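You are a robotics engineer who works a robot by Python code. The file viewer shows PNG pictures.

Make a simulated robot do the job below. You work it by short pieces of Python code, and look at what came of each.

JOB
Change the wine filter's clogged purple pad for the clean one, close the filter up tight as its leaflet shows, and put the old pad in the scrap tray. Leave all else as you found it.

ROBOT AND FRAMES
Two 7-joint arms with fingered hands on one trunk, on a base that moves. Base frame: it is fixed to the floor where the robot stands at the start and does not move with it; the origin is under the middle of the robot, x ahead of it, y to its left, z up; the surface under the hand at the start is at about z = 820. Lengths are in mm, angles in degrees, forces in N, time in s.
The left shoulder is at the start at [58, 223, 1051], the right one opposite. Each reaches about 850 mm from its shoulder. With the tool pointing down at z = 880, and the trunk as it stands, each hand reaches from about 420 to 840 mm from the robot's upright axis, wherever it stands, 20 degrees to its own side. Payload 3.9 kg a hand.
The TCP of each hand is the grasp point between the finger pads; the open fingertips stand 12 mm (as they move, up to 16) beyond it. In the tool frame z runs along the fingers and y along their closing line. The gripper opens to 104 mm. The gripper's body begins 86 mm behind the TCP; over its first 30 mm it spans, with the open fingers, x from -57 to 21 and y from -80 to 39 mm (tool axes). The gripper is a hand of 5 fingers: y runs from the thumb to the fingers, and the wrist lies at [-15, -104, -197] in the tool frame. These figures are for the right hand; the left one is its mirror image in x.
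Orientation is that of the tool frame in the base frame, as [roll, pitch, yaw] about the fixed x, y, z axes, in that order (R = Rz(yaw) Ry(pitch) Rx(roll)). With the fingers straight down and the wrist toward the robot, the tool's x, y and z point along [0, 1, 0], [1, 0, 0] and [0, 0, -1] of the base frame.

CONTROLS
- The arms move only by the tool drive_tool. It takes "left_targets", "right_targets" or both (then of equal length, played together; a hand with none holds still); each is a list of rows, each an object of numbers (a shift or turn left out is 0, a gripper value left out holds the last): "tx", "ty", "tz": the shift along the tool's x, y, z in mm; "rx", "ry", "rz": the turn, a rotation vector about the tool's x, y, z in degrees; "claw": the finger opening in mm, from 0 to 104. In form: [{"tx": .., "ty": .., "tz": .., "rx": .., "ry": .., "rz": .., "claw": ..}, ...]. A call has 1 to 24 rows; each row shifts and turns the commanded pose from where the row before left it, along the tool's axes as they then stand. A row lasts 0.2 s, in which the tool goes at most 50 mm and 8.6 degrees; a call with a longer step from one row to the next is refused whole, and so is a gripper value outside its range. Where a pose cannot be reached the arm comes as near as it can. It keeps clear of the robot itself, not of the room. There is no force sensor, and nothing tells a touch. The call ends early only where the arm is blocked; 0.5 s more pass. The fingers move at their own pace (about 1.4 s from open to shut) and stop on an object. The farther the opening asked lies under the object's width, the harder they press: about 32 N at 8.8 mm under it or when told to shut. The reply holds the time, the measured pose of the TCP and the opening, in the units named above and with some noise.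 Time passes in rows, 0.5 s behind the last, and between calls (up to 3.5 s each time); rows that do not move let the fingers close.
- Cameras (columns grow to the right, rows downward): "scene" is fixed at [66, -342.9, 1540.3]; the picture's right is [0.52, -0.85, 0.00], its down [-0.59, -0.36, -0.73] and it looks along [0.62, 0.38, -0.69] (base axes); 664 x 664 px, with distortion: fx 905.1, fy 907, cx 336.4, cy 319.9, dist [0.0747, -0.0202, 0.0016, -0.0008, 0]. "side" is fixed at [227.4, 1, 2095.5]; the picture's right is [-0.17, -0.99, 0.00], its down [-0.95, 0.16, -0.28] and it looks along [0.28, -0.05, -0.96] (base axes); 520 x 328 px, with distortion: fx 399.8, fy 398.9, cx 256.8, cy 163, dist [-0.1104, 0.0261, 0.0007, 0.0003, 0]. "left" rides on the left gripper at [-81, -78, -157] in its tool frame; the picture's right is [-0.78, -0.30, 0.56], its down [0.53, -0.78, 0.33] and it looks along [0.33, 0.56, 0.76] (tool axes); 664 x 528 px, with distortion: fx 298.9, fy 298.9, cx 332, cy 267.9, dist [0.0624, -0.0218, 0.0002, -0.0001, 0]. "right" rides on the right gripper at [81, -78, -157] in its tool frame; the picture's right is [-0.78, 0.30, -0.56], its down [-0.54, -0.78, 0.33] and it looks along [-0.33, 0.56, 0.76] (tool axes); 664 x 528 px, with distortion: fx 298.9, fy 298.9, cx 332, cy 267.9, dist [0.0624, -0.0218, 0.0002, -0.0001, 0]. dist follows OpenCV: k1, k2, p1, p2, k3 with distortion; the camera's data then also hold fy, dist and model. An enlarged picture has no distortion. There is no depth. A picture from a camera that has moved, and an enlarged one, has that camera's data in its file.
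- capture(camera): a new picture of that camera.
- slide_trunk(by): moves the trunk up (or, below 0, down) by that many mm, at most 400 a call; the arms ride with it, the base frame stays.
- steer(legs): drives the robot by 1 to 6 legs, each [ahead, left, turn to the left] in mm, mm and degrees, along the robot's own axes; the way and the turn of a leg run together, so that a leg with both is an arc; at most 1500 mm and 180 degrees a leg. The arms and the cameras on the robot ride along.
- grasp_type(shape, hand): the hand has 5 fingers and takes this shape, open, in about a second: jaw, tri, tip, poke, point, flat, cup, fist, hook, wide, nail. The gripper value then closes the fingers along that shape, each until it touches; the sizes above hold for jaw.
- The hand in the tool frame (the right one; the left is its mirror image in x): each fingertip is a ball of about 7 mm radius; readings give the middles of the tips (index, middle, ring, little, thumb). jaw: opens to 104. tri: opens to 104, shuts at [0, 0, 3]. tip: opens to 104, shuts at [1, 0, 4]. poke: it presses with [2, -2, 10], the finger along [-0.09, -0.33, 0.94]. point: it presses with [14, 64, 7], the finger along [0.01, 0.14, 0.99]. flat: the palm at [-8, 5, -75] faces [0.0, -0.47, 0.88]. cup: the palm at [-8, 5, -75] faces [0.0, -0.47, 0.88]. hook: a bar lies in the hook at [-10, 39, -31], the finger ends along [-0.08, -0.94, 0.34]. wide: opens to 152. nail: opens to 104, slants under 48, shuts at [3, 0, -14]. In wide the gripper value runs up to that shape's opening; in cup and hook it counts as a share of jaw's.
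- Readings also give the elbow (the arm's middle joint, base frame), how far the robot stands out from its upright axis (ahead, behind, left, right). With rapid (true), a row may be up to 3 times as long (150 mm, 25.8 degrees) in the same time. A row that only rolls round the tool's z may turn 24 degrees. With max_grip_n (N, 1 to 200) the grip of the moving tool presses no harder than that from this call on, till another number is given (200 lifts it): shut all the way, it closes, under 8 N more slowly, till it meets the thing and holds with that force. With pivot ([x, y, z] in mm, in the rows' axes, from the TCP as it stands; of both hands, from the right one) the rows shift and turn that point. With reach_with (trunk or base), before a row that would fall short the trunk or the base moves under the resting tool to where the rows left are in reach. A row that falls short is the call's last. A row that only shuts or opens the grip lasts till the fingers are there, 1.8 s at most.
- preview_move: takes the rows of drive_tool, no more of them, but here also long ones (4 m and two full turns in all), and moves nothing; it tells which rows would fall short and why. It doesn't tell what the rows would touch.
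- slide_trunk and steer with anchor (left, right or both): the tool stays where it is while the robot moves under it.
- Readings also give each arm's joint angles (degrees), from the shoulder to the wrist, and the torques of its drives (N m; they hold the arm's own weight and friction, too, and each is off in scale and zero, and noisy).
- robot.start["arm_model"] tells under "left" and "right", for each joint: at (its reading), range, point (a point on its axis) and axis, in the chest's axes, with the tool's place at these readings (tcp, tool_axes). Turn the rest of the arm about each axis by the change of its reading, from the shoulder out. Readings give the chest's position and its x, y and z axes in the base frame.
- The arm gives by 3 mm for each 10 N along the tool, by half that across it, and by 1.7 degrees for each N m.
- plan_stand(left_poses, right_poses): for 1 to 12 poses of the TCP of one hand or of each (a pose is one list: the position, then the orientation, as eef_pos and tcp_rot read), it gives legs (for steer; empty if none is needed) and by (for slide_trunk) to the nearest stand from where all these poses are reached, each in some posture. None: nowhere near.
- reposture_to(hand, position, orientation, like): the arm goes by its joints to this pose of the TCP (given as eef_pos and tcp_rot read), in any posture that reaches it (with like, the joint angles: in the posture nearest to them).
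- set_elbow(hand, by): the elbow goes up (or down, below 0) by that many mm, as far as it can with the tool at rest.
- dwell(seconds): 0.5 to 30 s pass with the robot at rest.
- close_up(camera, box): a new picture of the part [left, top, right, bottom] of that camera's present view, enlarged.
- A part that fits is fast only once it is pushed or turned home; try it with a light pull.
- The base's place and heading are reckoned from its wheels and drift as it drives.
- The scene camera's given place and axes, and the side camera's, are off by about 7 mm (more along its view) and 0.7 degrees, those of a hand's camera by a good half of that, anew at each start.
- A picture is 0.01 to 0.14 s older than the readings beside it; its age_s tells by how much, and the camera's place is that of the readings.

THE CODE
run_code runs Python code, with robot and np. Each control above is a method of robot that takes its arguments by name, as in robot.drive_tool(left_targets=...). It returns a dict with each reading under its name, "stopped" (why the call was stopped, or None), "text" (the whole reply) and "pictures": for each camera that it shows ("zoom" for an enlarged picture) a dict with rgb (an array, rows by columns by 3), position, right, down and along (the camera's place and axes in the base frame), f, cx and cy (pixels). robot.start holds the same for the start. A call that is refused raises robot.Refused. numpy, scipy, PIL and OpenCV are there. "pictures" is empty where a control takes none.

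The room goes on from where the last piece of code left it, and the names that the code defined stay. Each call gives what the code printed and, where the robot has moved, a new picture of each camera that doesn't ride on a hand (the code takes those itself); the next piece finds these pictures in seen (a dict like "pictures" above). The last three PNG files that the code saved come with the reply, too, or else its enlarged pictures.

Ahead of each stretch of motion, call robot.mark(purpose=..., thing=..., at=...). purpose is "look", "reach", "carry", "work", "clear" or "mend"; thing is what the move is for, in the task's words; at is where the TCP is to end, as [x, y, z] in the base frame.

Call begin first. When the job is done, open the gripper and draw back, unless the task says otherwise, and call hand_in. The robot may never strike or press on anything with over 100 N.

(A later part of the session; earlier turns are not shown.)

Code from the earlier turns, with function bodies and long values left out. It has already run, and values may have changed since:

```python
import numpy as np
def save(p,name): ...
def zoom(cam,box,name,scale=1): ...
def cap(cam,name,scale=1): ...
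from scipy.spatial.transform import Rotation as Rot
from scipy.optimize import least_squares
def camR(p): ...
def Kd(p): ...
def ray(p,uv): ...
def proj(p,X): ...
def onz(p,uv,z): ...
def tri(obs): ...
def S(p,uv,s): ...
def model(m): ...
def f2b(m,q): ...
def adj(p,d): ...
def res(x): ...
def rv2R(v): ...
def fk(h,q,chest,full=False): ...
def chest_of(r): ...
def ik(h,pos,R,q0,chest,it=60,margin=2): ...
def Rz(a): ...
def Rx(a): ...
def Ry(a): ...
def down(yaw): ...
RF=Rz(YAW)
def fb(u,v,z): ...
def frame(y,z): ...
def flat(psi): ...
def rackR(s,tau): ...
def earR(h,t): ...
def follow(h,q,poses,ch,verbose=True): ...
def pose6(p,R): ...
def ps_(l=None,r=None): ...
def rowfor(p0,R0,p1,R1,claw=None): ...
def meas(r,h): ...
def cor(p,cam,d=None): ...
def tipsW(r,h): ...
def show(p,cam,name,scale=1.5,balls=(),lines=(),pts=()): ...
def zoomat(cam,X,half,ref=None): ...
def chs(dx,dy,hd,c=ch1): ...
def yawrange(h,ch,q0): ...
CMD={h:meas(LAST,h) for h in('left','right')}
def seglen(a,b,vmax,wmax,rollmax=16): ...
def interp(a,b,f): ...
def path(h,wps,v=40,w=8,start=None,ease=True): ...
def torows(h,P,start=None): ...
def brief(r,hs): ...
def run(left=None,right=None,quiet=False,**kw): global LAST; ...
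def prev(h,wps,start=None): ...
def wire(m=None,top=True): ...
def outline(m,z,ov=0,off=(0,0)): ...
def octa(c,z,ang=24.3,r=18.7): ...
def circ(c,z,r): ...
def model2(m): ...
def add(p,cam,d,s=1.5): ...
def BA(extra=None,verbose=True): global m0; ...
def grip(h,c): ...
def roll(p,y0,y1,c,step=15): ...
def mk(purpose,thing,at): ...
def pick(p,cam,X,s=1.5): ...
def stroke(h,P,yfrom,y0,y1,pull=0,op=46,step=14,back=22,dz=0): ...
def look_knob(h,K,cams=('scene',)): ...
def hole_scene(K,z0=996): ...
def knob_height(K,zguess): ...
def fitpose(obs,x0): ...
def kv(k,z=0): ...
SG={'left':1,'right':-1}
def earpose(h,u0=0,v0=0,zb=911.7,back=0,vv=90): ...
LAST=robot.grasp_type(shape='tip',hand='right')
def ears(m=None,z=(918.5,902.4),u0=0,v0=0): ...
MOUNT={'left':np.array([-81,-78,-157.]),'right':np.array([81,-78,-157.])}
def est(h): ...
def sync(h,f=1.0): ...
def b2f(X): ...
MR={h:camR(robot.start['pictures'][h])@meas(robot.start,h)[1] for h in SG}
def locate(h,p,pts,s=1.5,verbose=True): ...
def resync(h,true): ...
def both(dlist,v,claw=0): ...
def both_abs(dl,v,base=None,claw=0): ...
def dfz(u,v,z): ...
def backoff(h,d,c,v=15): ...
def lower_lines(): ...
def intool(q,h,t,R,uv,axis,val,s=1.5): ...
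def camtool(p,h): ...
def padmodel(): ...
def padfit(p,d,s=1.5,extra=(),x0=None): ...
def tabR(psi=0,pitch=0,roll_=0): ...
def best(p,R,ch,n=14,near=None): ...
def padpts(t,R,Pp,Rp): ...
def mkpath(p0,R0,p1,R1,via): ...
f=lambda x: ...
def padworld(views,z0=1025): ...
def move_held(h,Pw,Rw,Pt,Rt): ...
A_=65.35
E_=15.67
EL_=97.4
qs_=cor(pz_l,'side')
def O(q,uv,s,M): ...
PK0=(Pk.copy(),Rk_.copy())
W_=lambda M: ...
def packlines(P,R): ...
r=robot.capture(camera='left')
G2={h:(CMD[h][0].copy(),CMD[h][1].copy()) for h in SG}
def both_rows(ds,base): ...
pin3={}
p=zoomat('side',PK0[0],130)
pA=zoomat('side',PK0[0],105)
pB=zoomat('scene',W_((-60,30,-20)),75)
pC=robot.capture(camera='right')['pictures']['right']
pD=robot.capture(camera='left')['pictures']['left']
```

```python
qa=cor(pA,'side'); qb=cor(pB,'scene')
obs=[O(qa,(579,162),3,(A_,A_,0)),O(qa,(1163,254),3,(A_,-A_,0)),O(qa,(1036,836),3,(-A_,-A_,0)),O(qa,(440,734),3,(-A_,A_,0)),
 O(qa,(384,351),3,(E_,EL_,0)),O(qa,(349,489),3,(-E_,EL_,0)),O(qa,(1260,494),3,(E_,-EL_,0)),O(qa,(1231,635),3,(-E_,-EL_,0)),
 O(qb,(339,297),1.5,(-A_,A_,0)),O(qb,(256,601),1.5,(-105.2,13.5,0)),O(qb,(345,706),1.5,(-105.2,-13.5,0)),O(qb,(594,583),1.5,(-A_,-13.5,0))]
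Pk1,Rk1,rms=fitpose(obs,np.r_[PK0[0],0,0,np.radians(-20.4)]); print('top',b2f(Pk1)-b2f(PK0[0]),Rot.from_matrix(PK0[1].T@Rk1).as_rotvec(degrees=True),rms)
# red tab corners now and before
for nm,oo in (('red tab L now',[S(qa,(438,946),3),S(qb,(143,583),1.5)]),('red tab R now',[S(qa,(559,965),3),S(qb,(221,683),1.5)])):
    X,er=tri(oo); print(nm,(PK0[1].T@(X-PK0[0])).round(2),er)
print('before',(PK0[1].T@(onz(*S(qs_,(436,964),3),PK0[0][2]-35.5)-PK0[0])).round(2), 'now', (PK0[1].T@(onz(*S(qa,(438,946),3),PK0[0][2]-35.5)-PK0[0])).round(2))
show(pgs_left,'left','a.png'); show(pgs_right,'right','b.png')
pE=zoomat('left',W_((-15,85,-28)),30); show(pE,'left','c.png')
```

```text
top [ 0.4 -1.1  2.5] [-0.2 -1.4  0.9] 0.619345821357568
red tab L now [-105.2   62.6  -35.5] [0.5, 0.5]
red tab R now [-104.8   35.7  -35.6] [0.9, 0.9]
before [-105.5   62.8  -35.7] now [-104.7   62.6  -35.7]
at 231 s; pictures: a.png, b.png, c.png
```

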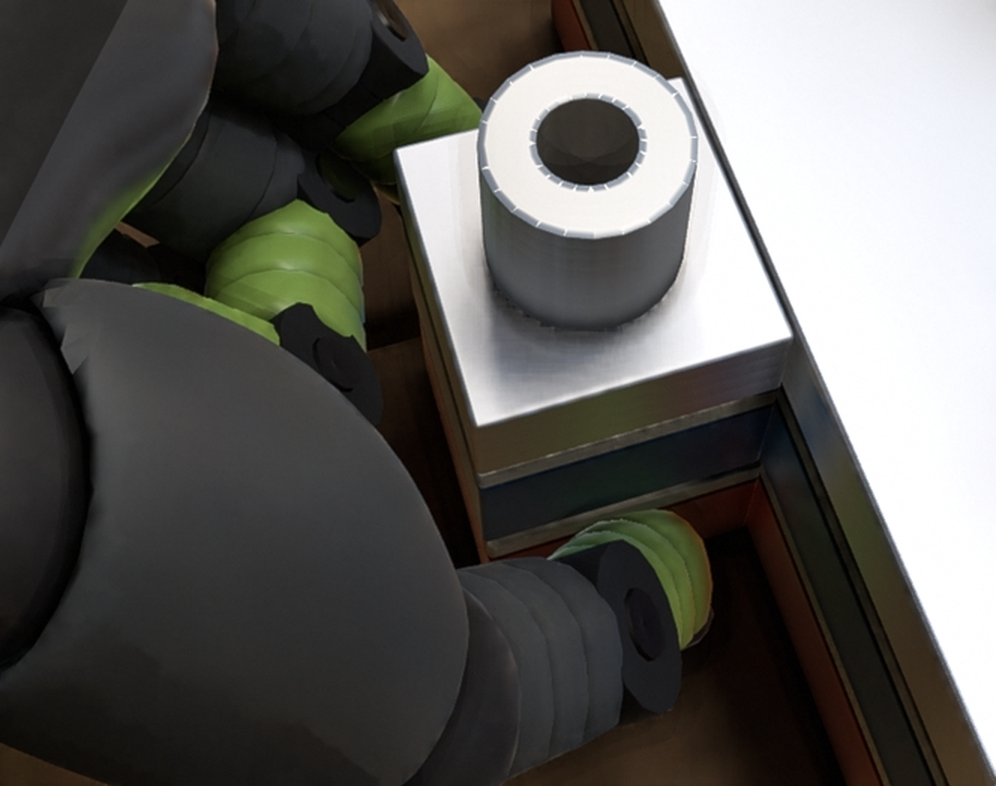

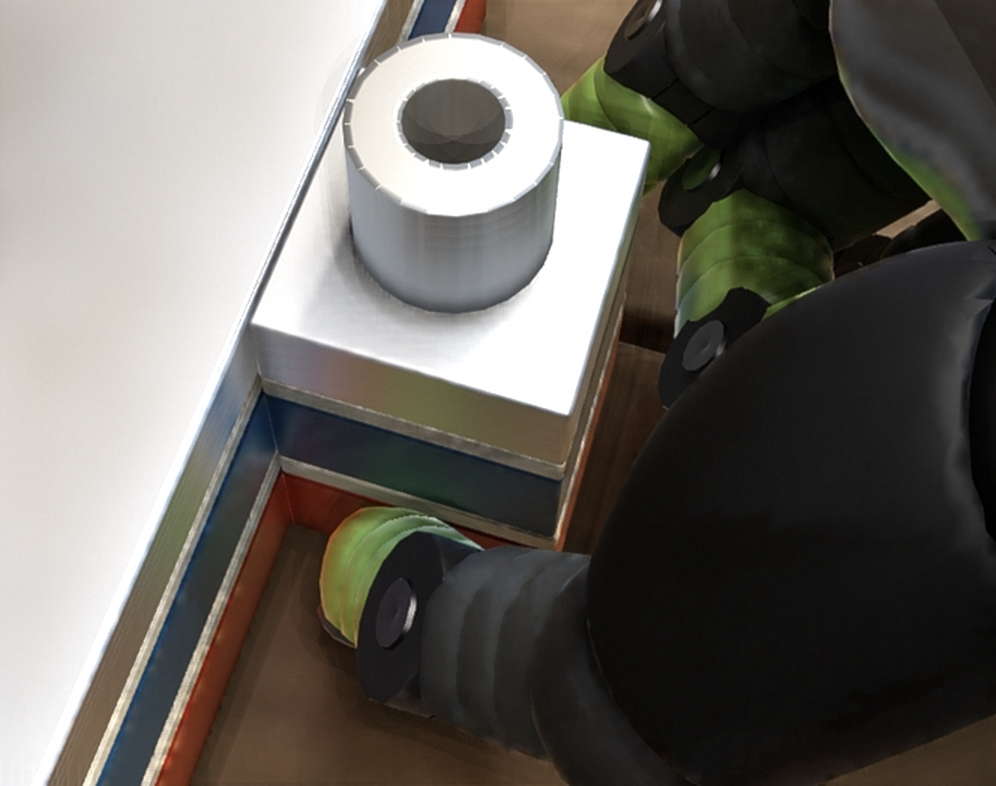

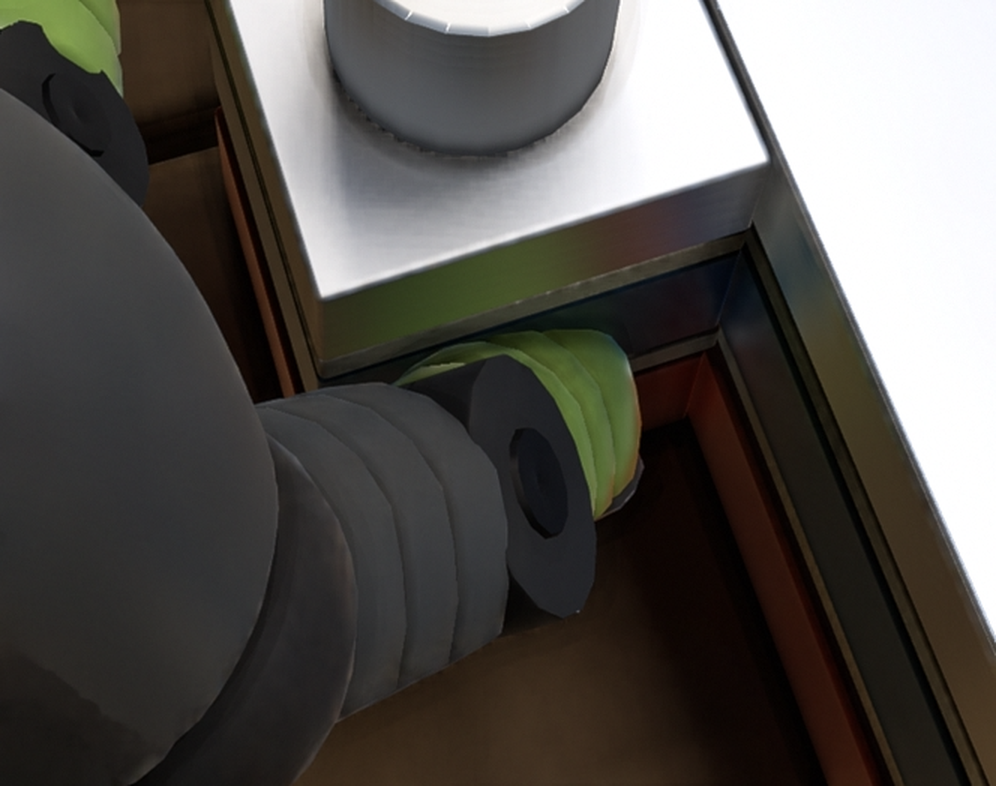

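```python
pF=zoomat('right',W_((-10,-72,-35)),28); show(pF,'right','a.png')
pG=zoomat('right',W_((62,-66,-25)),34); show(pG,'right','b.png')
pH=zoomat('right',W_((-64,-62,-25)),34); show(pH,'right','c.png')
```

```text
at 231 s; pictures: a.png, b.png, c.png
```

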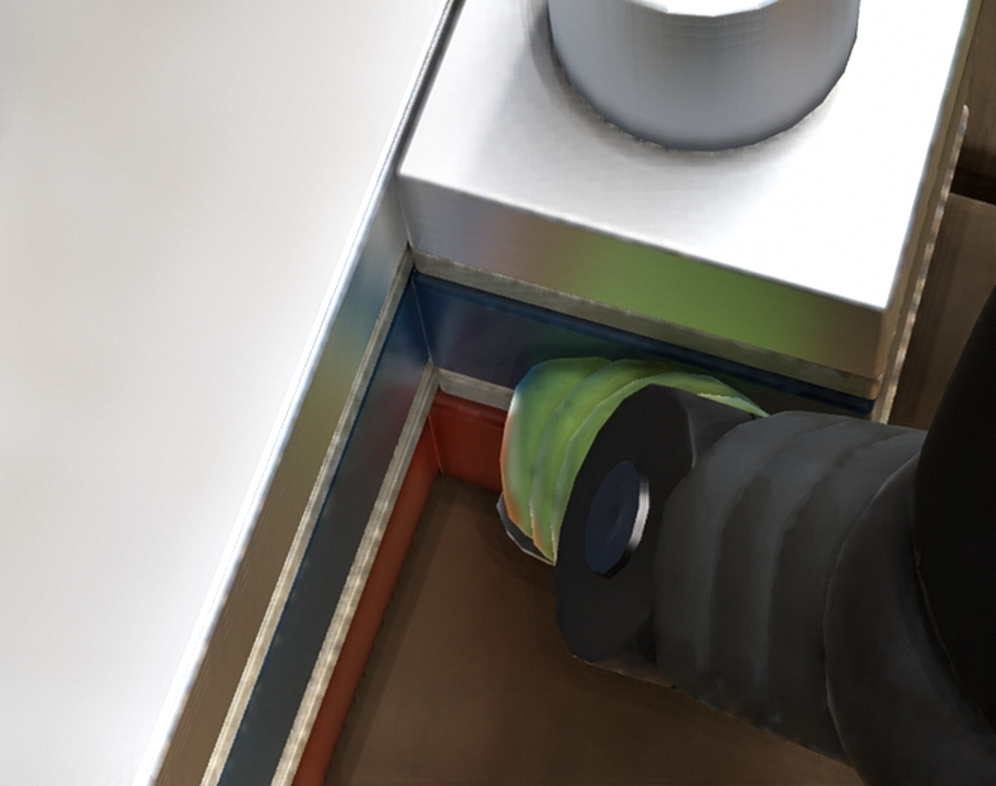

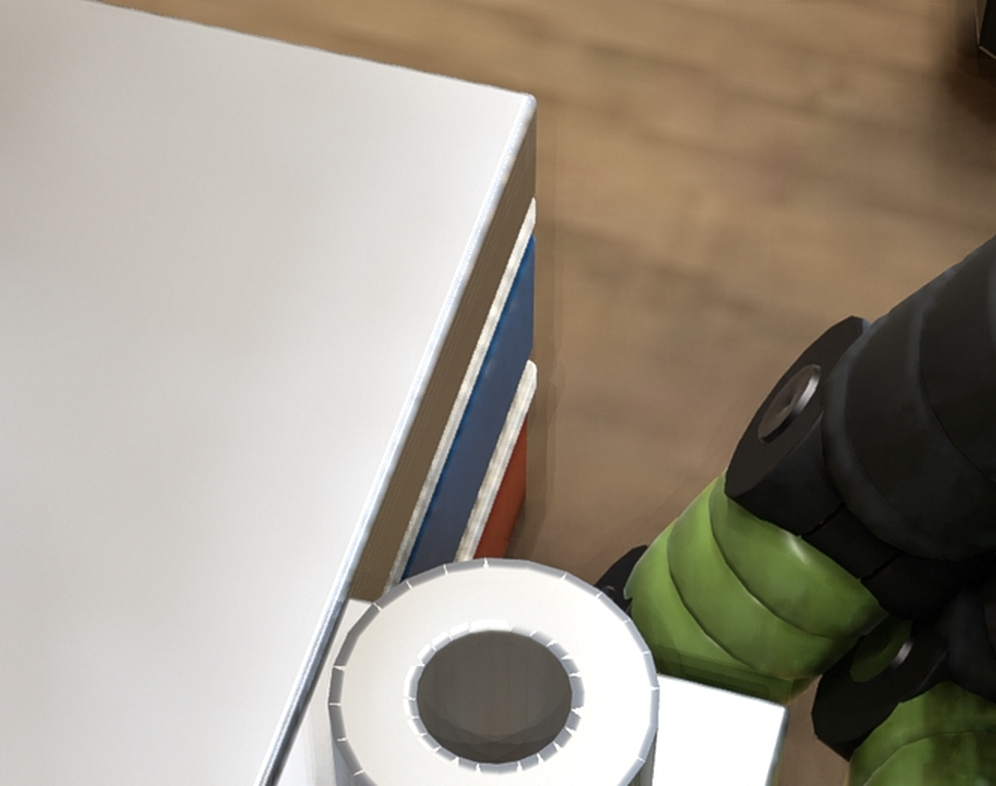

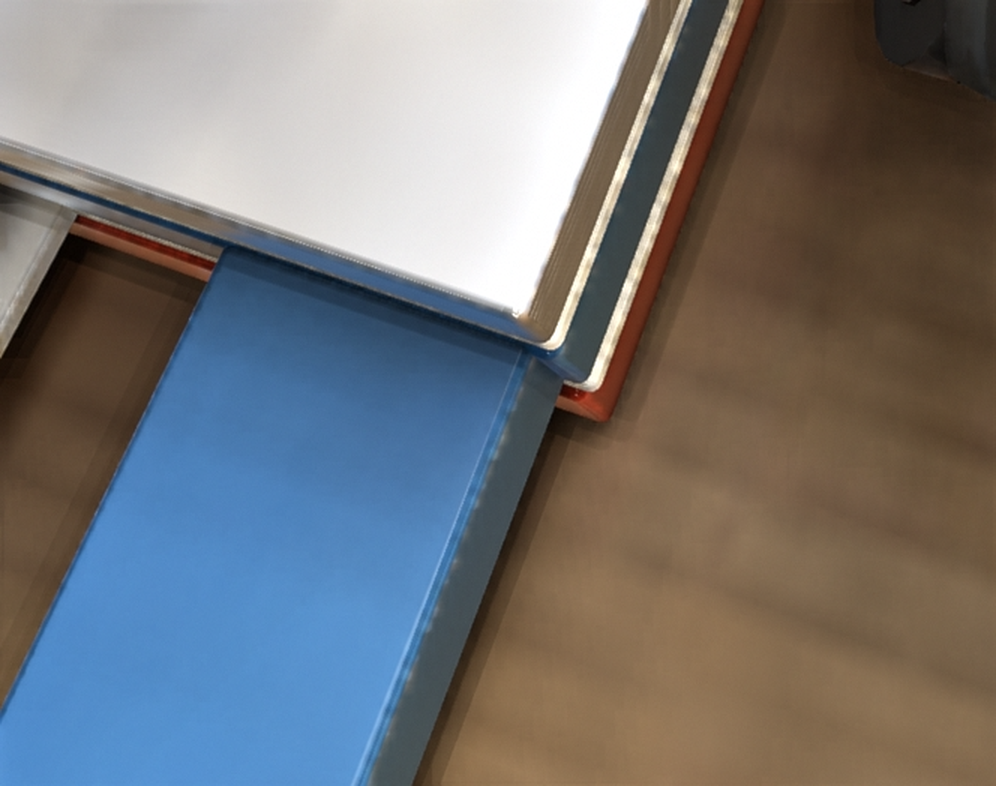

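```python
print(np.array(pF['along']),np.array(pC['along']),np.array(pG['along']),pF['position'],pC['position'],pG['position'],pH['position'])
def same(p,ref):
    q=dict(p)
    for k in('position','right','down','along'): q[k]=ref[k]
    return q
def joint(obs,bodies,refs,verbose=True):
    """obs: (cam,pic,uv,scale,body,M); bodies: name->(P,R,free idx); refs: cam->picture (free pose with prior)"""
    names=list(bodies); cams=list(refs); nb=[len(bodies[n][2]) for n in names]
    pre=[(c,cor(same(p,refs[c]) if c in refs else p,c),np.array(S(p,uv,s)[1]),b,np.array(M,float)) for c,p,uv,s,b,M in obs]
    def unpack(x):
        B={};i=0
        for n,k in zip(names,nb):
            d=np.zeros(6); d[list(bodies[n][2])]=x[i:i+k]; i+=k
            B[n]=(bodies[n][0]+RF@d[:3],RF@rv2R(np.radians(d[3:]))@RF.T@bodies[n][1])
        return B,{c:x[i+6*j:i+6*j+6] for j,c in enumerate(cams)}
    def f(x):
        B,D=unpack(x); out=[]
        for c,q,uv,b,M in pre:
            X=B[b][0]+B[b][1]@M if b else M
            if c in D: q=adj(q,D[c]); sg=.25
            else: sg=.35
            out.append((proj(q,X)[0]-uv)*np.linalg.norm(X-q['position'])/q['f']/sg)
        for c in cams: out+= [D[c][:3]/2.5,D[c][3:]/.15]
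        return np.concatenate(out)
    so=least_squares(f,np.zeros(sum(nb)+6*len(cams))); B,D=unpack(so.x)
    if verbose:
        r_=np.linalg.norm(so.fun[:2*len(pre)].reshape(-1,2),axis=1); print('res',r_.round(1).tolist())
        for n in names:
            P,R=B[n]; print(n,b2f(P).round(2).tolist(),'rot',Rot.from_matrix(RF.T@R).as_rotvec(degrees=True).round(2).tolist())
    T={}
    for c in cams:
        qn=adj(refs[c],D[c]); R=camR(qn).T@MR[c]; T[c]=np.array(qn['position'])-R@MOUNT[c]
        if verbose: print(c,'tcp',b2f(T[c]).round(1),'cmd',b2f(CMD[c][0]).round(1))
    return B,T
ob=[('side',pA,uv,3,'top',M) for uv,M in [((579,162),(A_,A_,0)),((1163,254),(A_,-A_,0)),((1036,836),(-A_,-A_,0)),((440,734),(-A_,A_,0)),((384,351),(E_,EL_,0)),((349,489),(-E_,EL_,0)),((1260,494),(E_,-EL_,0)),((1231,635),(-E_,-EL_,0))]]
ob+=[('scene',pB,uv,1.5,'top',M) for uv,M in [((339,297),(-A_,A_,0)),((256,601),(-105.2,13.5,0)),((345,706),(-105.2,-13.5,0)),((594,583),(-A_,-13.5,0))]]
ob+=[('side',pA,(438,946),3,'red',(-105.2,63.3,-35.5)),('scene',pB,(143,583),1.5,'red',(-105.2,63.3,-35.5)),('scene',pB,(221,683),1.5,'red',(-105.2,36.4,-35.5)),('scene',pB,(240,752),1.5,'red',(-105.2,36.4,-51.6))]
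ob+=[('right',pF,(399,175),1.5,'top',(-E_,-A_,0)),('right',pF,(888,308),1.5,'top',(-E_,-EL_,0)),('right',pG,(535,95),1.5,'top',(A_,-A_,0)),('right',pG,(788,707),1.5,'top',(E_,-EL_,0)),('right',pH,(520,317),1.5,'top',(-A_,-A_,0)),
 ('right',pC,(50,685),2,'top',(-A_,A_,0)),('right',pC,(93,925),2,'top',(-105.2,13.5,0)),('right',pC,(200,967),2,'top',(-105.2,-13.5,0)),
 ('right',pF,(440,474),1.5,'red',(-E_,-A_,-51.6)),('right',pH,(607,422),1.5,'red',(-A_,-A_,-51.6)),('right',pG,(526,497),1.5,'red',(A_,-A_,-51.6)),('right',pC,(33,873),2,'red',(-105.2,63.3,-35.5))]
ob+=[('left',pE,(323,299),1.5,'top',(-E_,EL_,0)),('left',pE,(770,160),1.5,'top',(-E_,A_,0)),('left',pin3['left'],(453,53),1.5,'top',(A_,A_,0)),('left',pin3['left'],(354,319),1.5,'top',(E_,EL_,0)),
 ('left',pE,(690,417),1.5,'red',(-E_,A_,-51.6)),('left',pE,(218,109),1.5,'red',(E_,EL_,-35.5))]
B,T=joint(ob,{'top':(PK0[0],RF,range(6)),'red':(PK0[0],RF,(0,1,5))},{'left':pD,'right':pC})
for s_ in(1,-1):
    print('hole',s_,'blue bottom',b2f(B['top'][0]+B['top'][1]@[0,81.8*s_,-35.5]).round(1),'red top',b2f(B['red'][0]+B['red'][1]@[0,81.8*s_,-35.5]).round(1))
```

```text
[ 0.6 -0.  -0.8] [ 0.6 -0.  -0.8] [ 0.6 -0.  -0.8] [ 498.1  116.3 1022.6] [ 498.1  116.3 1022.6] [ 498.1  116.3 1022.6] [ 498.1  116.3 1022.6]
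res [0.6, 2.3, 0.7, 1.3, 0.6, 0.3, 2.3, 1.4, 1.4, 1.7, 1.3, 1.8, 2.4, 0.8, 1.4, 3.1, 2.8, 0.4, 0.2, 0.3, 1.8, 1.1, 1.5, 1.9, 1.2, 1.3, 1.5, 1.2, 1.4, 1.4, 0.4, 1.0, 0.4, 0.9]
top [-70.7, 304.42, 871.69] rot [0.04, -0.7, 0.71]
red [-71.68, 305.01, 870.8] rot [0.0, 0.0, 0.11]
left tcp [-71.8 387.5 847.1] cmd [-72.1 387.3 848.6]
right tcp [-71.2 222.9 846.6] cmd [-71.8 224.1 847.3]
hole 1 blue bottom [-71.3 386.2 836.2] red top [-71.8 386.8 835.3]
hole -1 blue bottom [-69.3 222.7 836.1] red top [-71.5 223.2 835.3]
at 231 s; pictures: none, as the robot has not moved
```

```python
cL,RL_=CMD['left']; cR,RR_=CMD['right']
dL=dfz(-0.5,0.5,0); dR=dfz(-2.3,0.6,0)
mk('mend','upper plate pack',cR+dR+[0,0,-3])
run(left=[(cL+dL*k,RL_,0) for k in(.5,1)],right=[(cR+dR*k,RR_,0) for k in(.5,1)])
pA=zoomat('side',PK0[0],105); show(pA,'side','a.png',scale=3,lines=packlines(B['red'][0]+[0,0,1],B['red'][1]))
pF=zoomat('right',W_((0,-72,-25)),62); show(pF,'right','b.png')
pE=zoomat('left',W_((0,72,-25)),62); show(pE,'left','c.png')
```

```text
left t 232.4 pos [636.3 271.7 846.9] err [ 3.5  1.2 -1.7] rot err [-0.   0.2 -0. ] grip 23.0 q [ 64.  56. -82.  66. 134. -45. -28.]
right t 232.4 pos [577.3 115.3 845.5] err [ 2.8 -2.9 -1.8] rot err [-0.   0.2 -0.2] grip 22.8 q [  87.   -1. -122.   93. -155.   63.  -20.]
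at 232 s; pictures: scene, side, a.png, b.png, c.png
```

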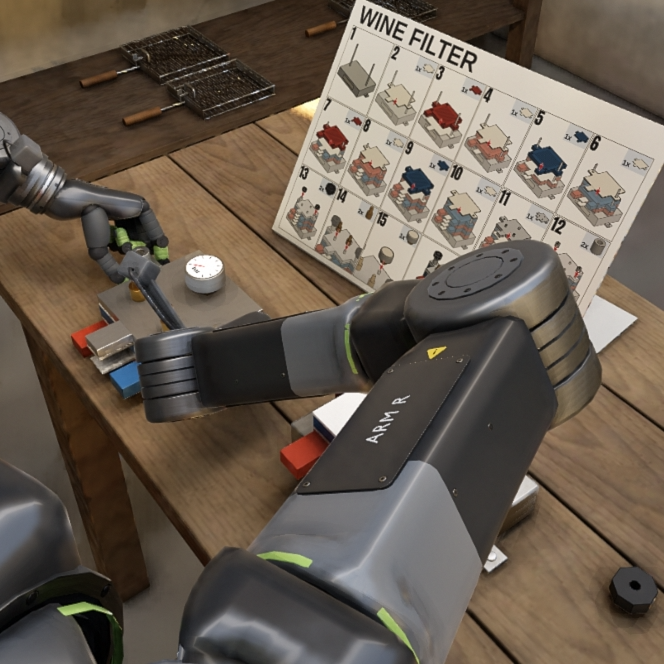

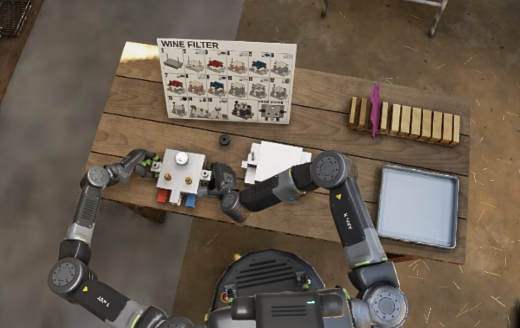

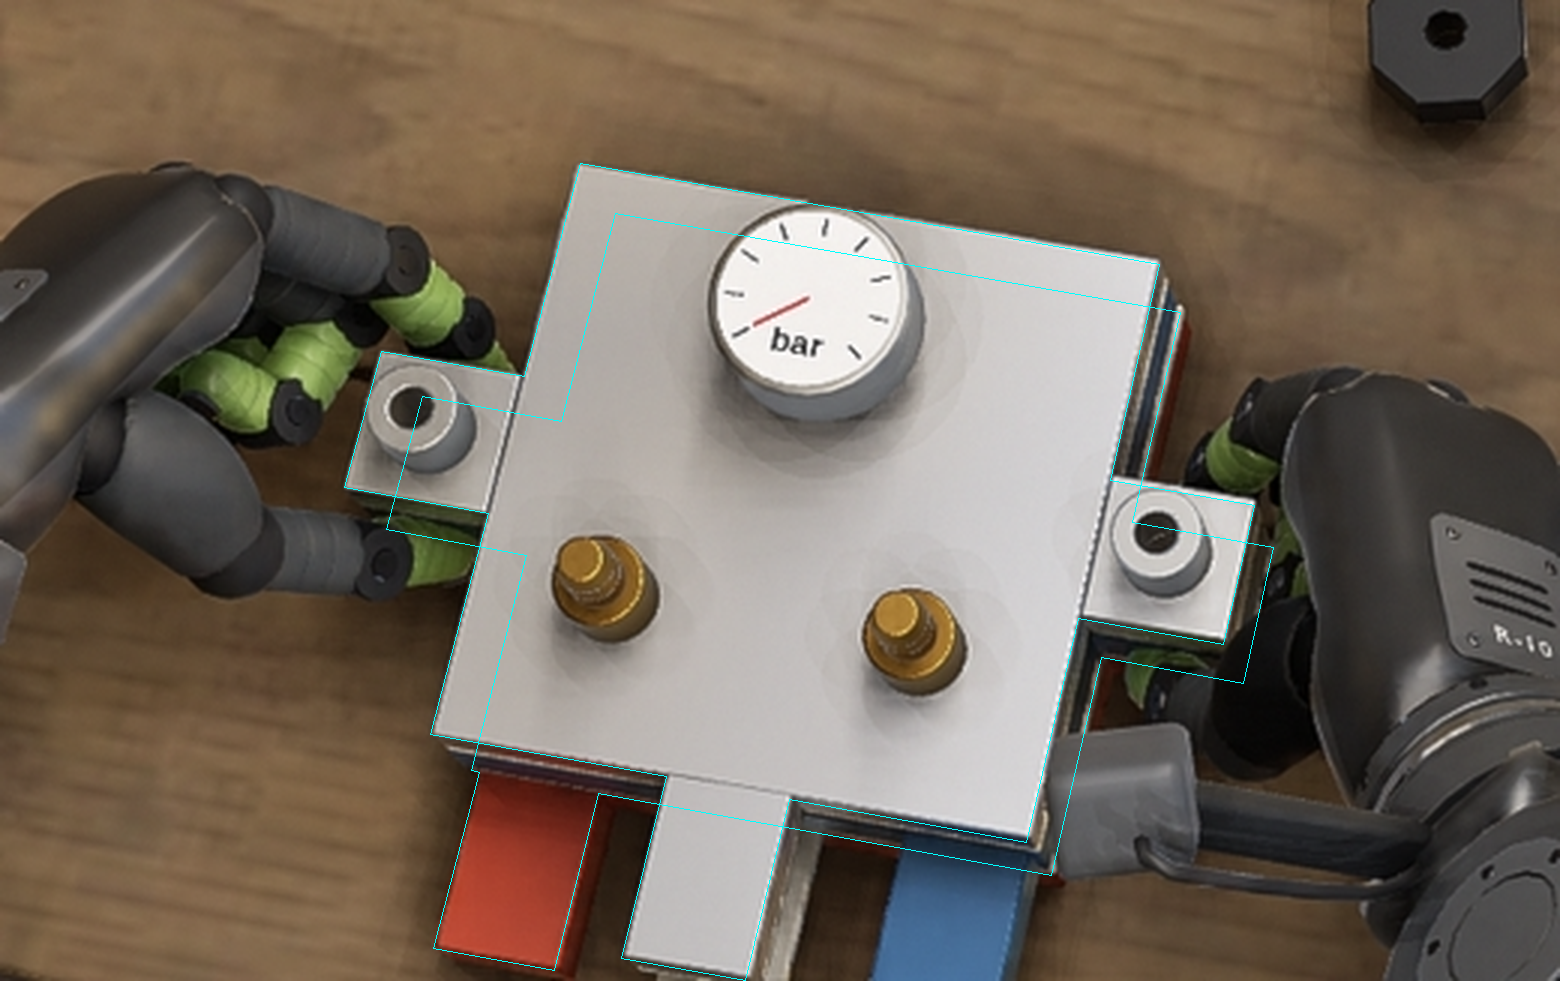

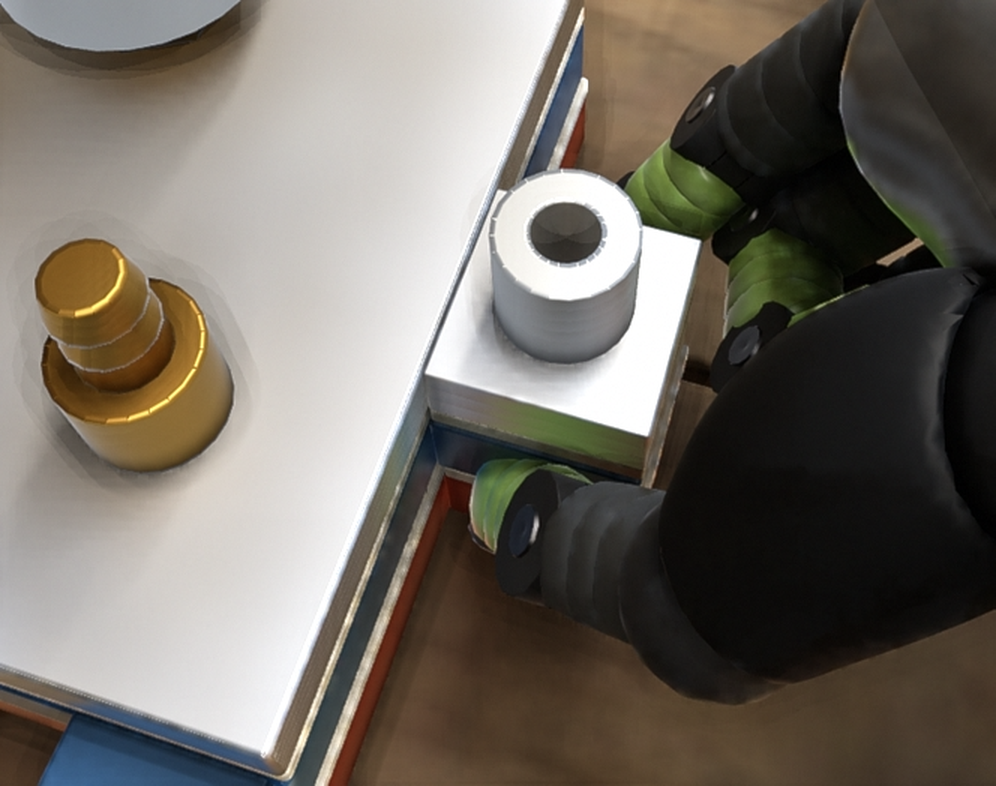

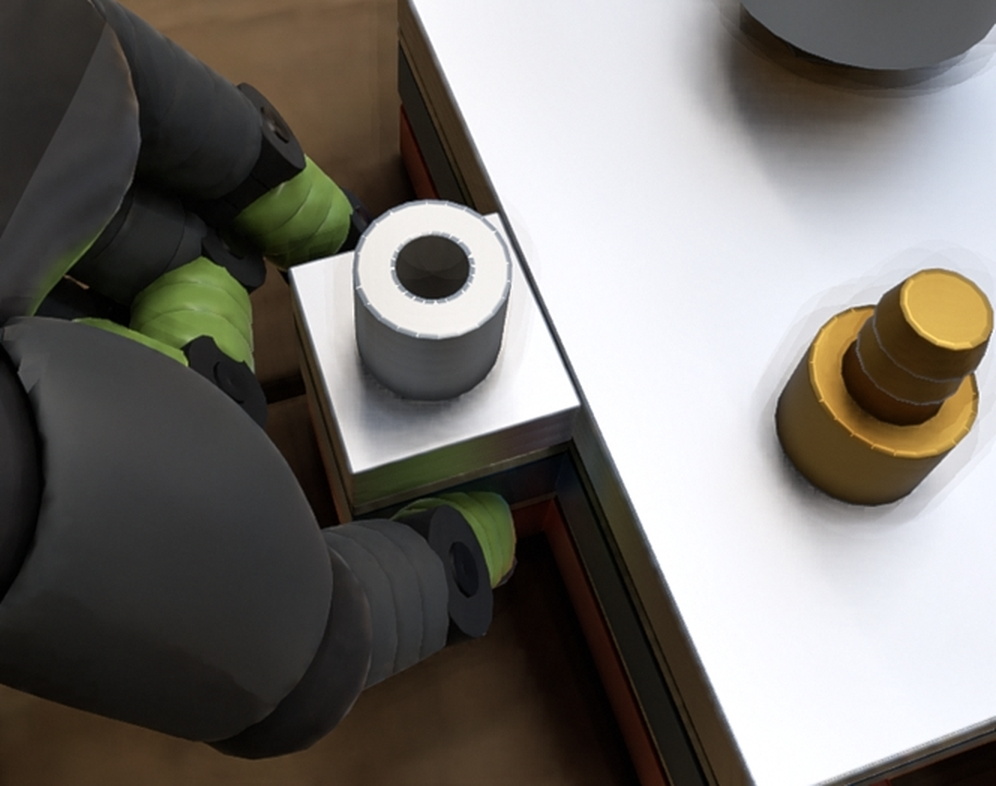

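```python
print({h:LAST[h+'_fingertips'][0::4] for h in SG})
cL,RL_=CMD['left']; cR,RR_=CMD['right']
dR=dfz(-0.5,0,0)
mk('mend','upper plate pack',G2['right'][0])
Lr=[(cL+[0,0,-2],RL_,0),(cL+[0,0,-3.5],RL_,0),(cL+[0,0,-3.5],RL_,0),(cL+[0,0,-3.5],RL_,42)]
Rr=[(cR+dR+[0,0,-2],RR_,0),(cR+dR+[0,0,-3.5],RR_,0),(cR+dR+[0,0,-3.5],RR_,0),(cR+dR+[0,0,-3.5],RR_,42)]
run(left=Lr,right=Rr)
print({h:LAST[h+'_fingertips'][0::4] for h in SG})
pA=zoomat('side',PK0[0],105); show(pA,'side','a.png',scale=3,lines=packlines(B['red'][0],B['red'][1]))
pF=zoomat('right',W_((0,-72,-25)),62); show(pF,'right','b.png')
pE=zoomat('left',W_((0,72,-25)),62); show(pE,'left','c.png')
```

```text
{'left': [[-0.1, 17.7, 4.2], [-0.1, -18.4, 2.4]], 'right': [[1.0, 16.3, 4.0], [0.2, -19.0, 2.4]]}
left t 234.6 pos [636.5 272.6 846. ] err [3.7 2.1 0.9] rot err [-0.   0.2 -0. ] grip 43.1 q [ 64.  56. -82.  65. 134. -46. -28.]
right t 234.6 pos [577.3 116.3 844.3] err [ 3.2 -2.   0.5] rot err [-0.   0.3 -0. ] grip 41.7 q [  86.   -1. -122.   93. -155.   63.  -20.]
{'left': [[1.0, 29.0, 4.0], [-0.1, -28.8, 2.4]], 'right': [[0.2, 28.4, 3.8], [0.0, -29.5, 2.8]]}
at 235 s; pictures: scene, side, a.png, b.png, c.png
```

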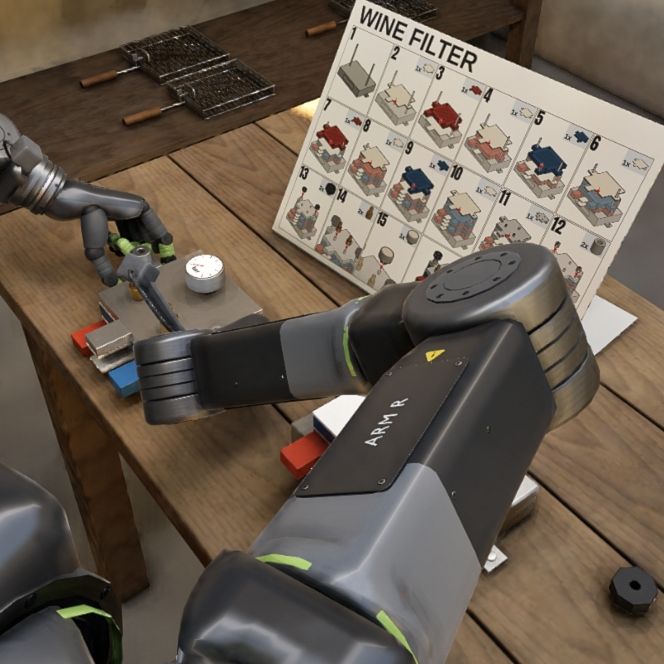

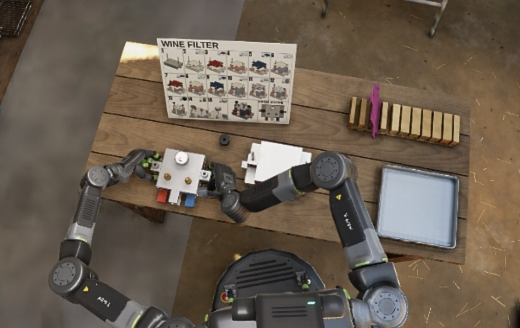

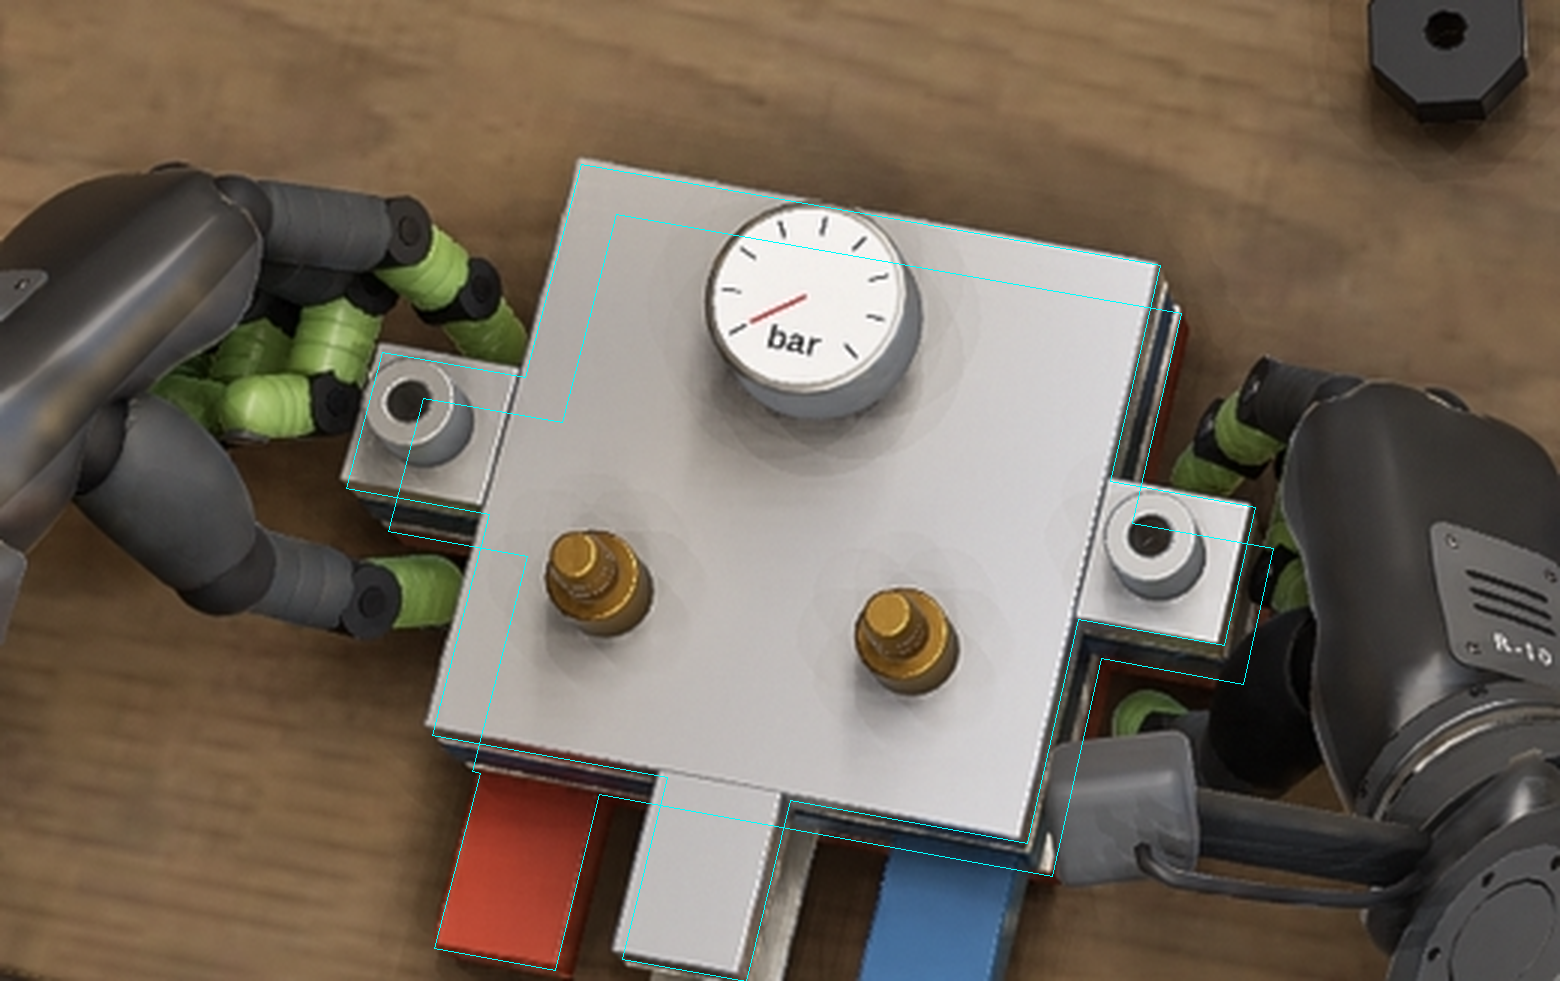

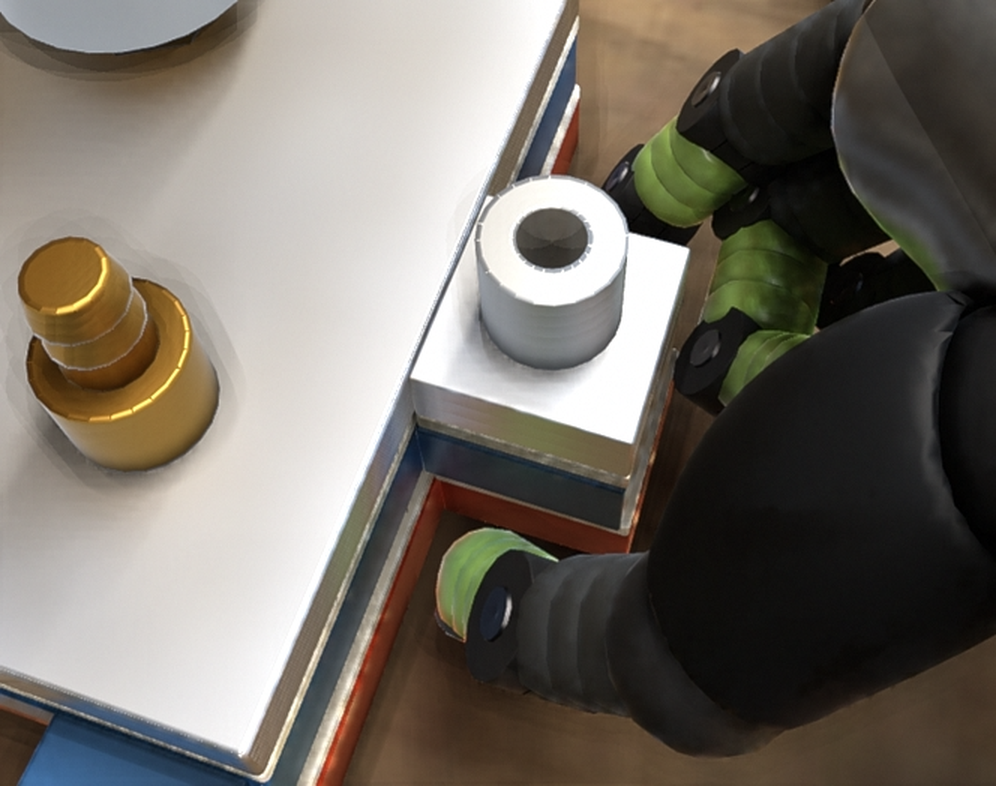

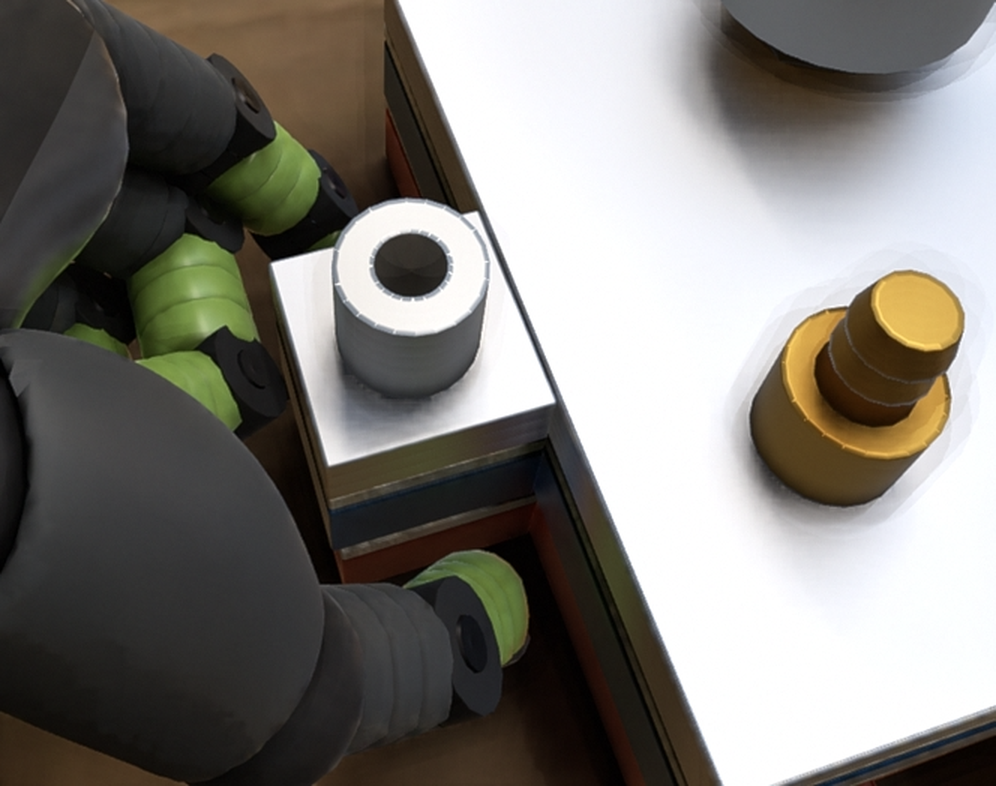

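```python
pB=zoomat('scene',W_((-60,30,-20)),75); show(pB,'scene','a.png')
pC=robot.capture(camera='right')['pictures']['right']; pD=robot.capture(camera='left')['pictures']['left']
pF2=zoomat('right',W_((-10,-80,-25)),28); show(pF2,'right','b.png')
pE2=zoomat('left',W_((-10,80,-25)),28); show(pE2,'left','c.png')
```

```text
at 235 s; pictures: a.png, b.png, c.png
```

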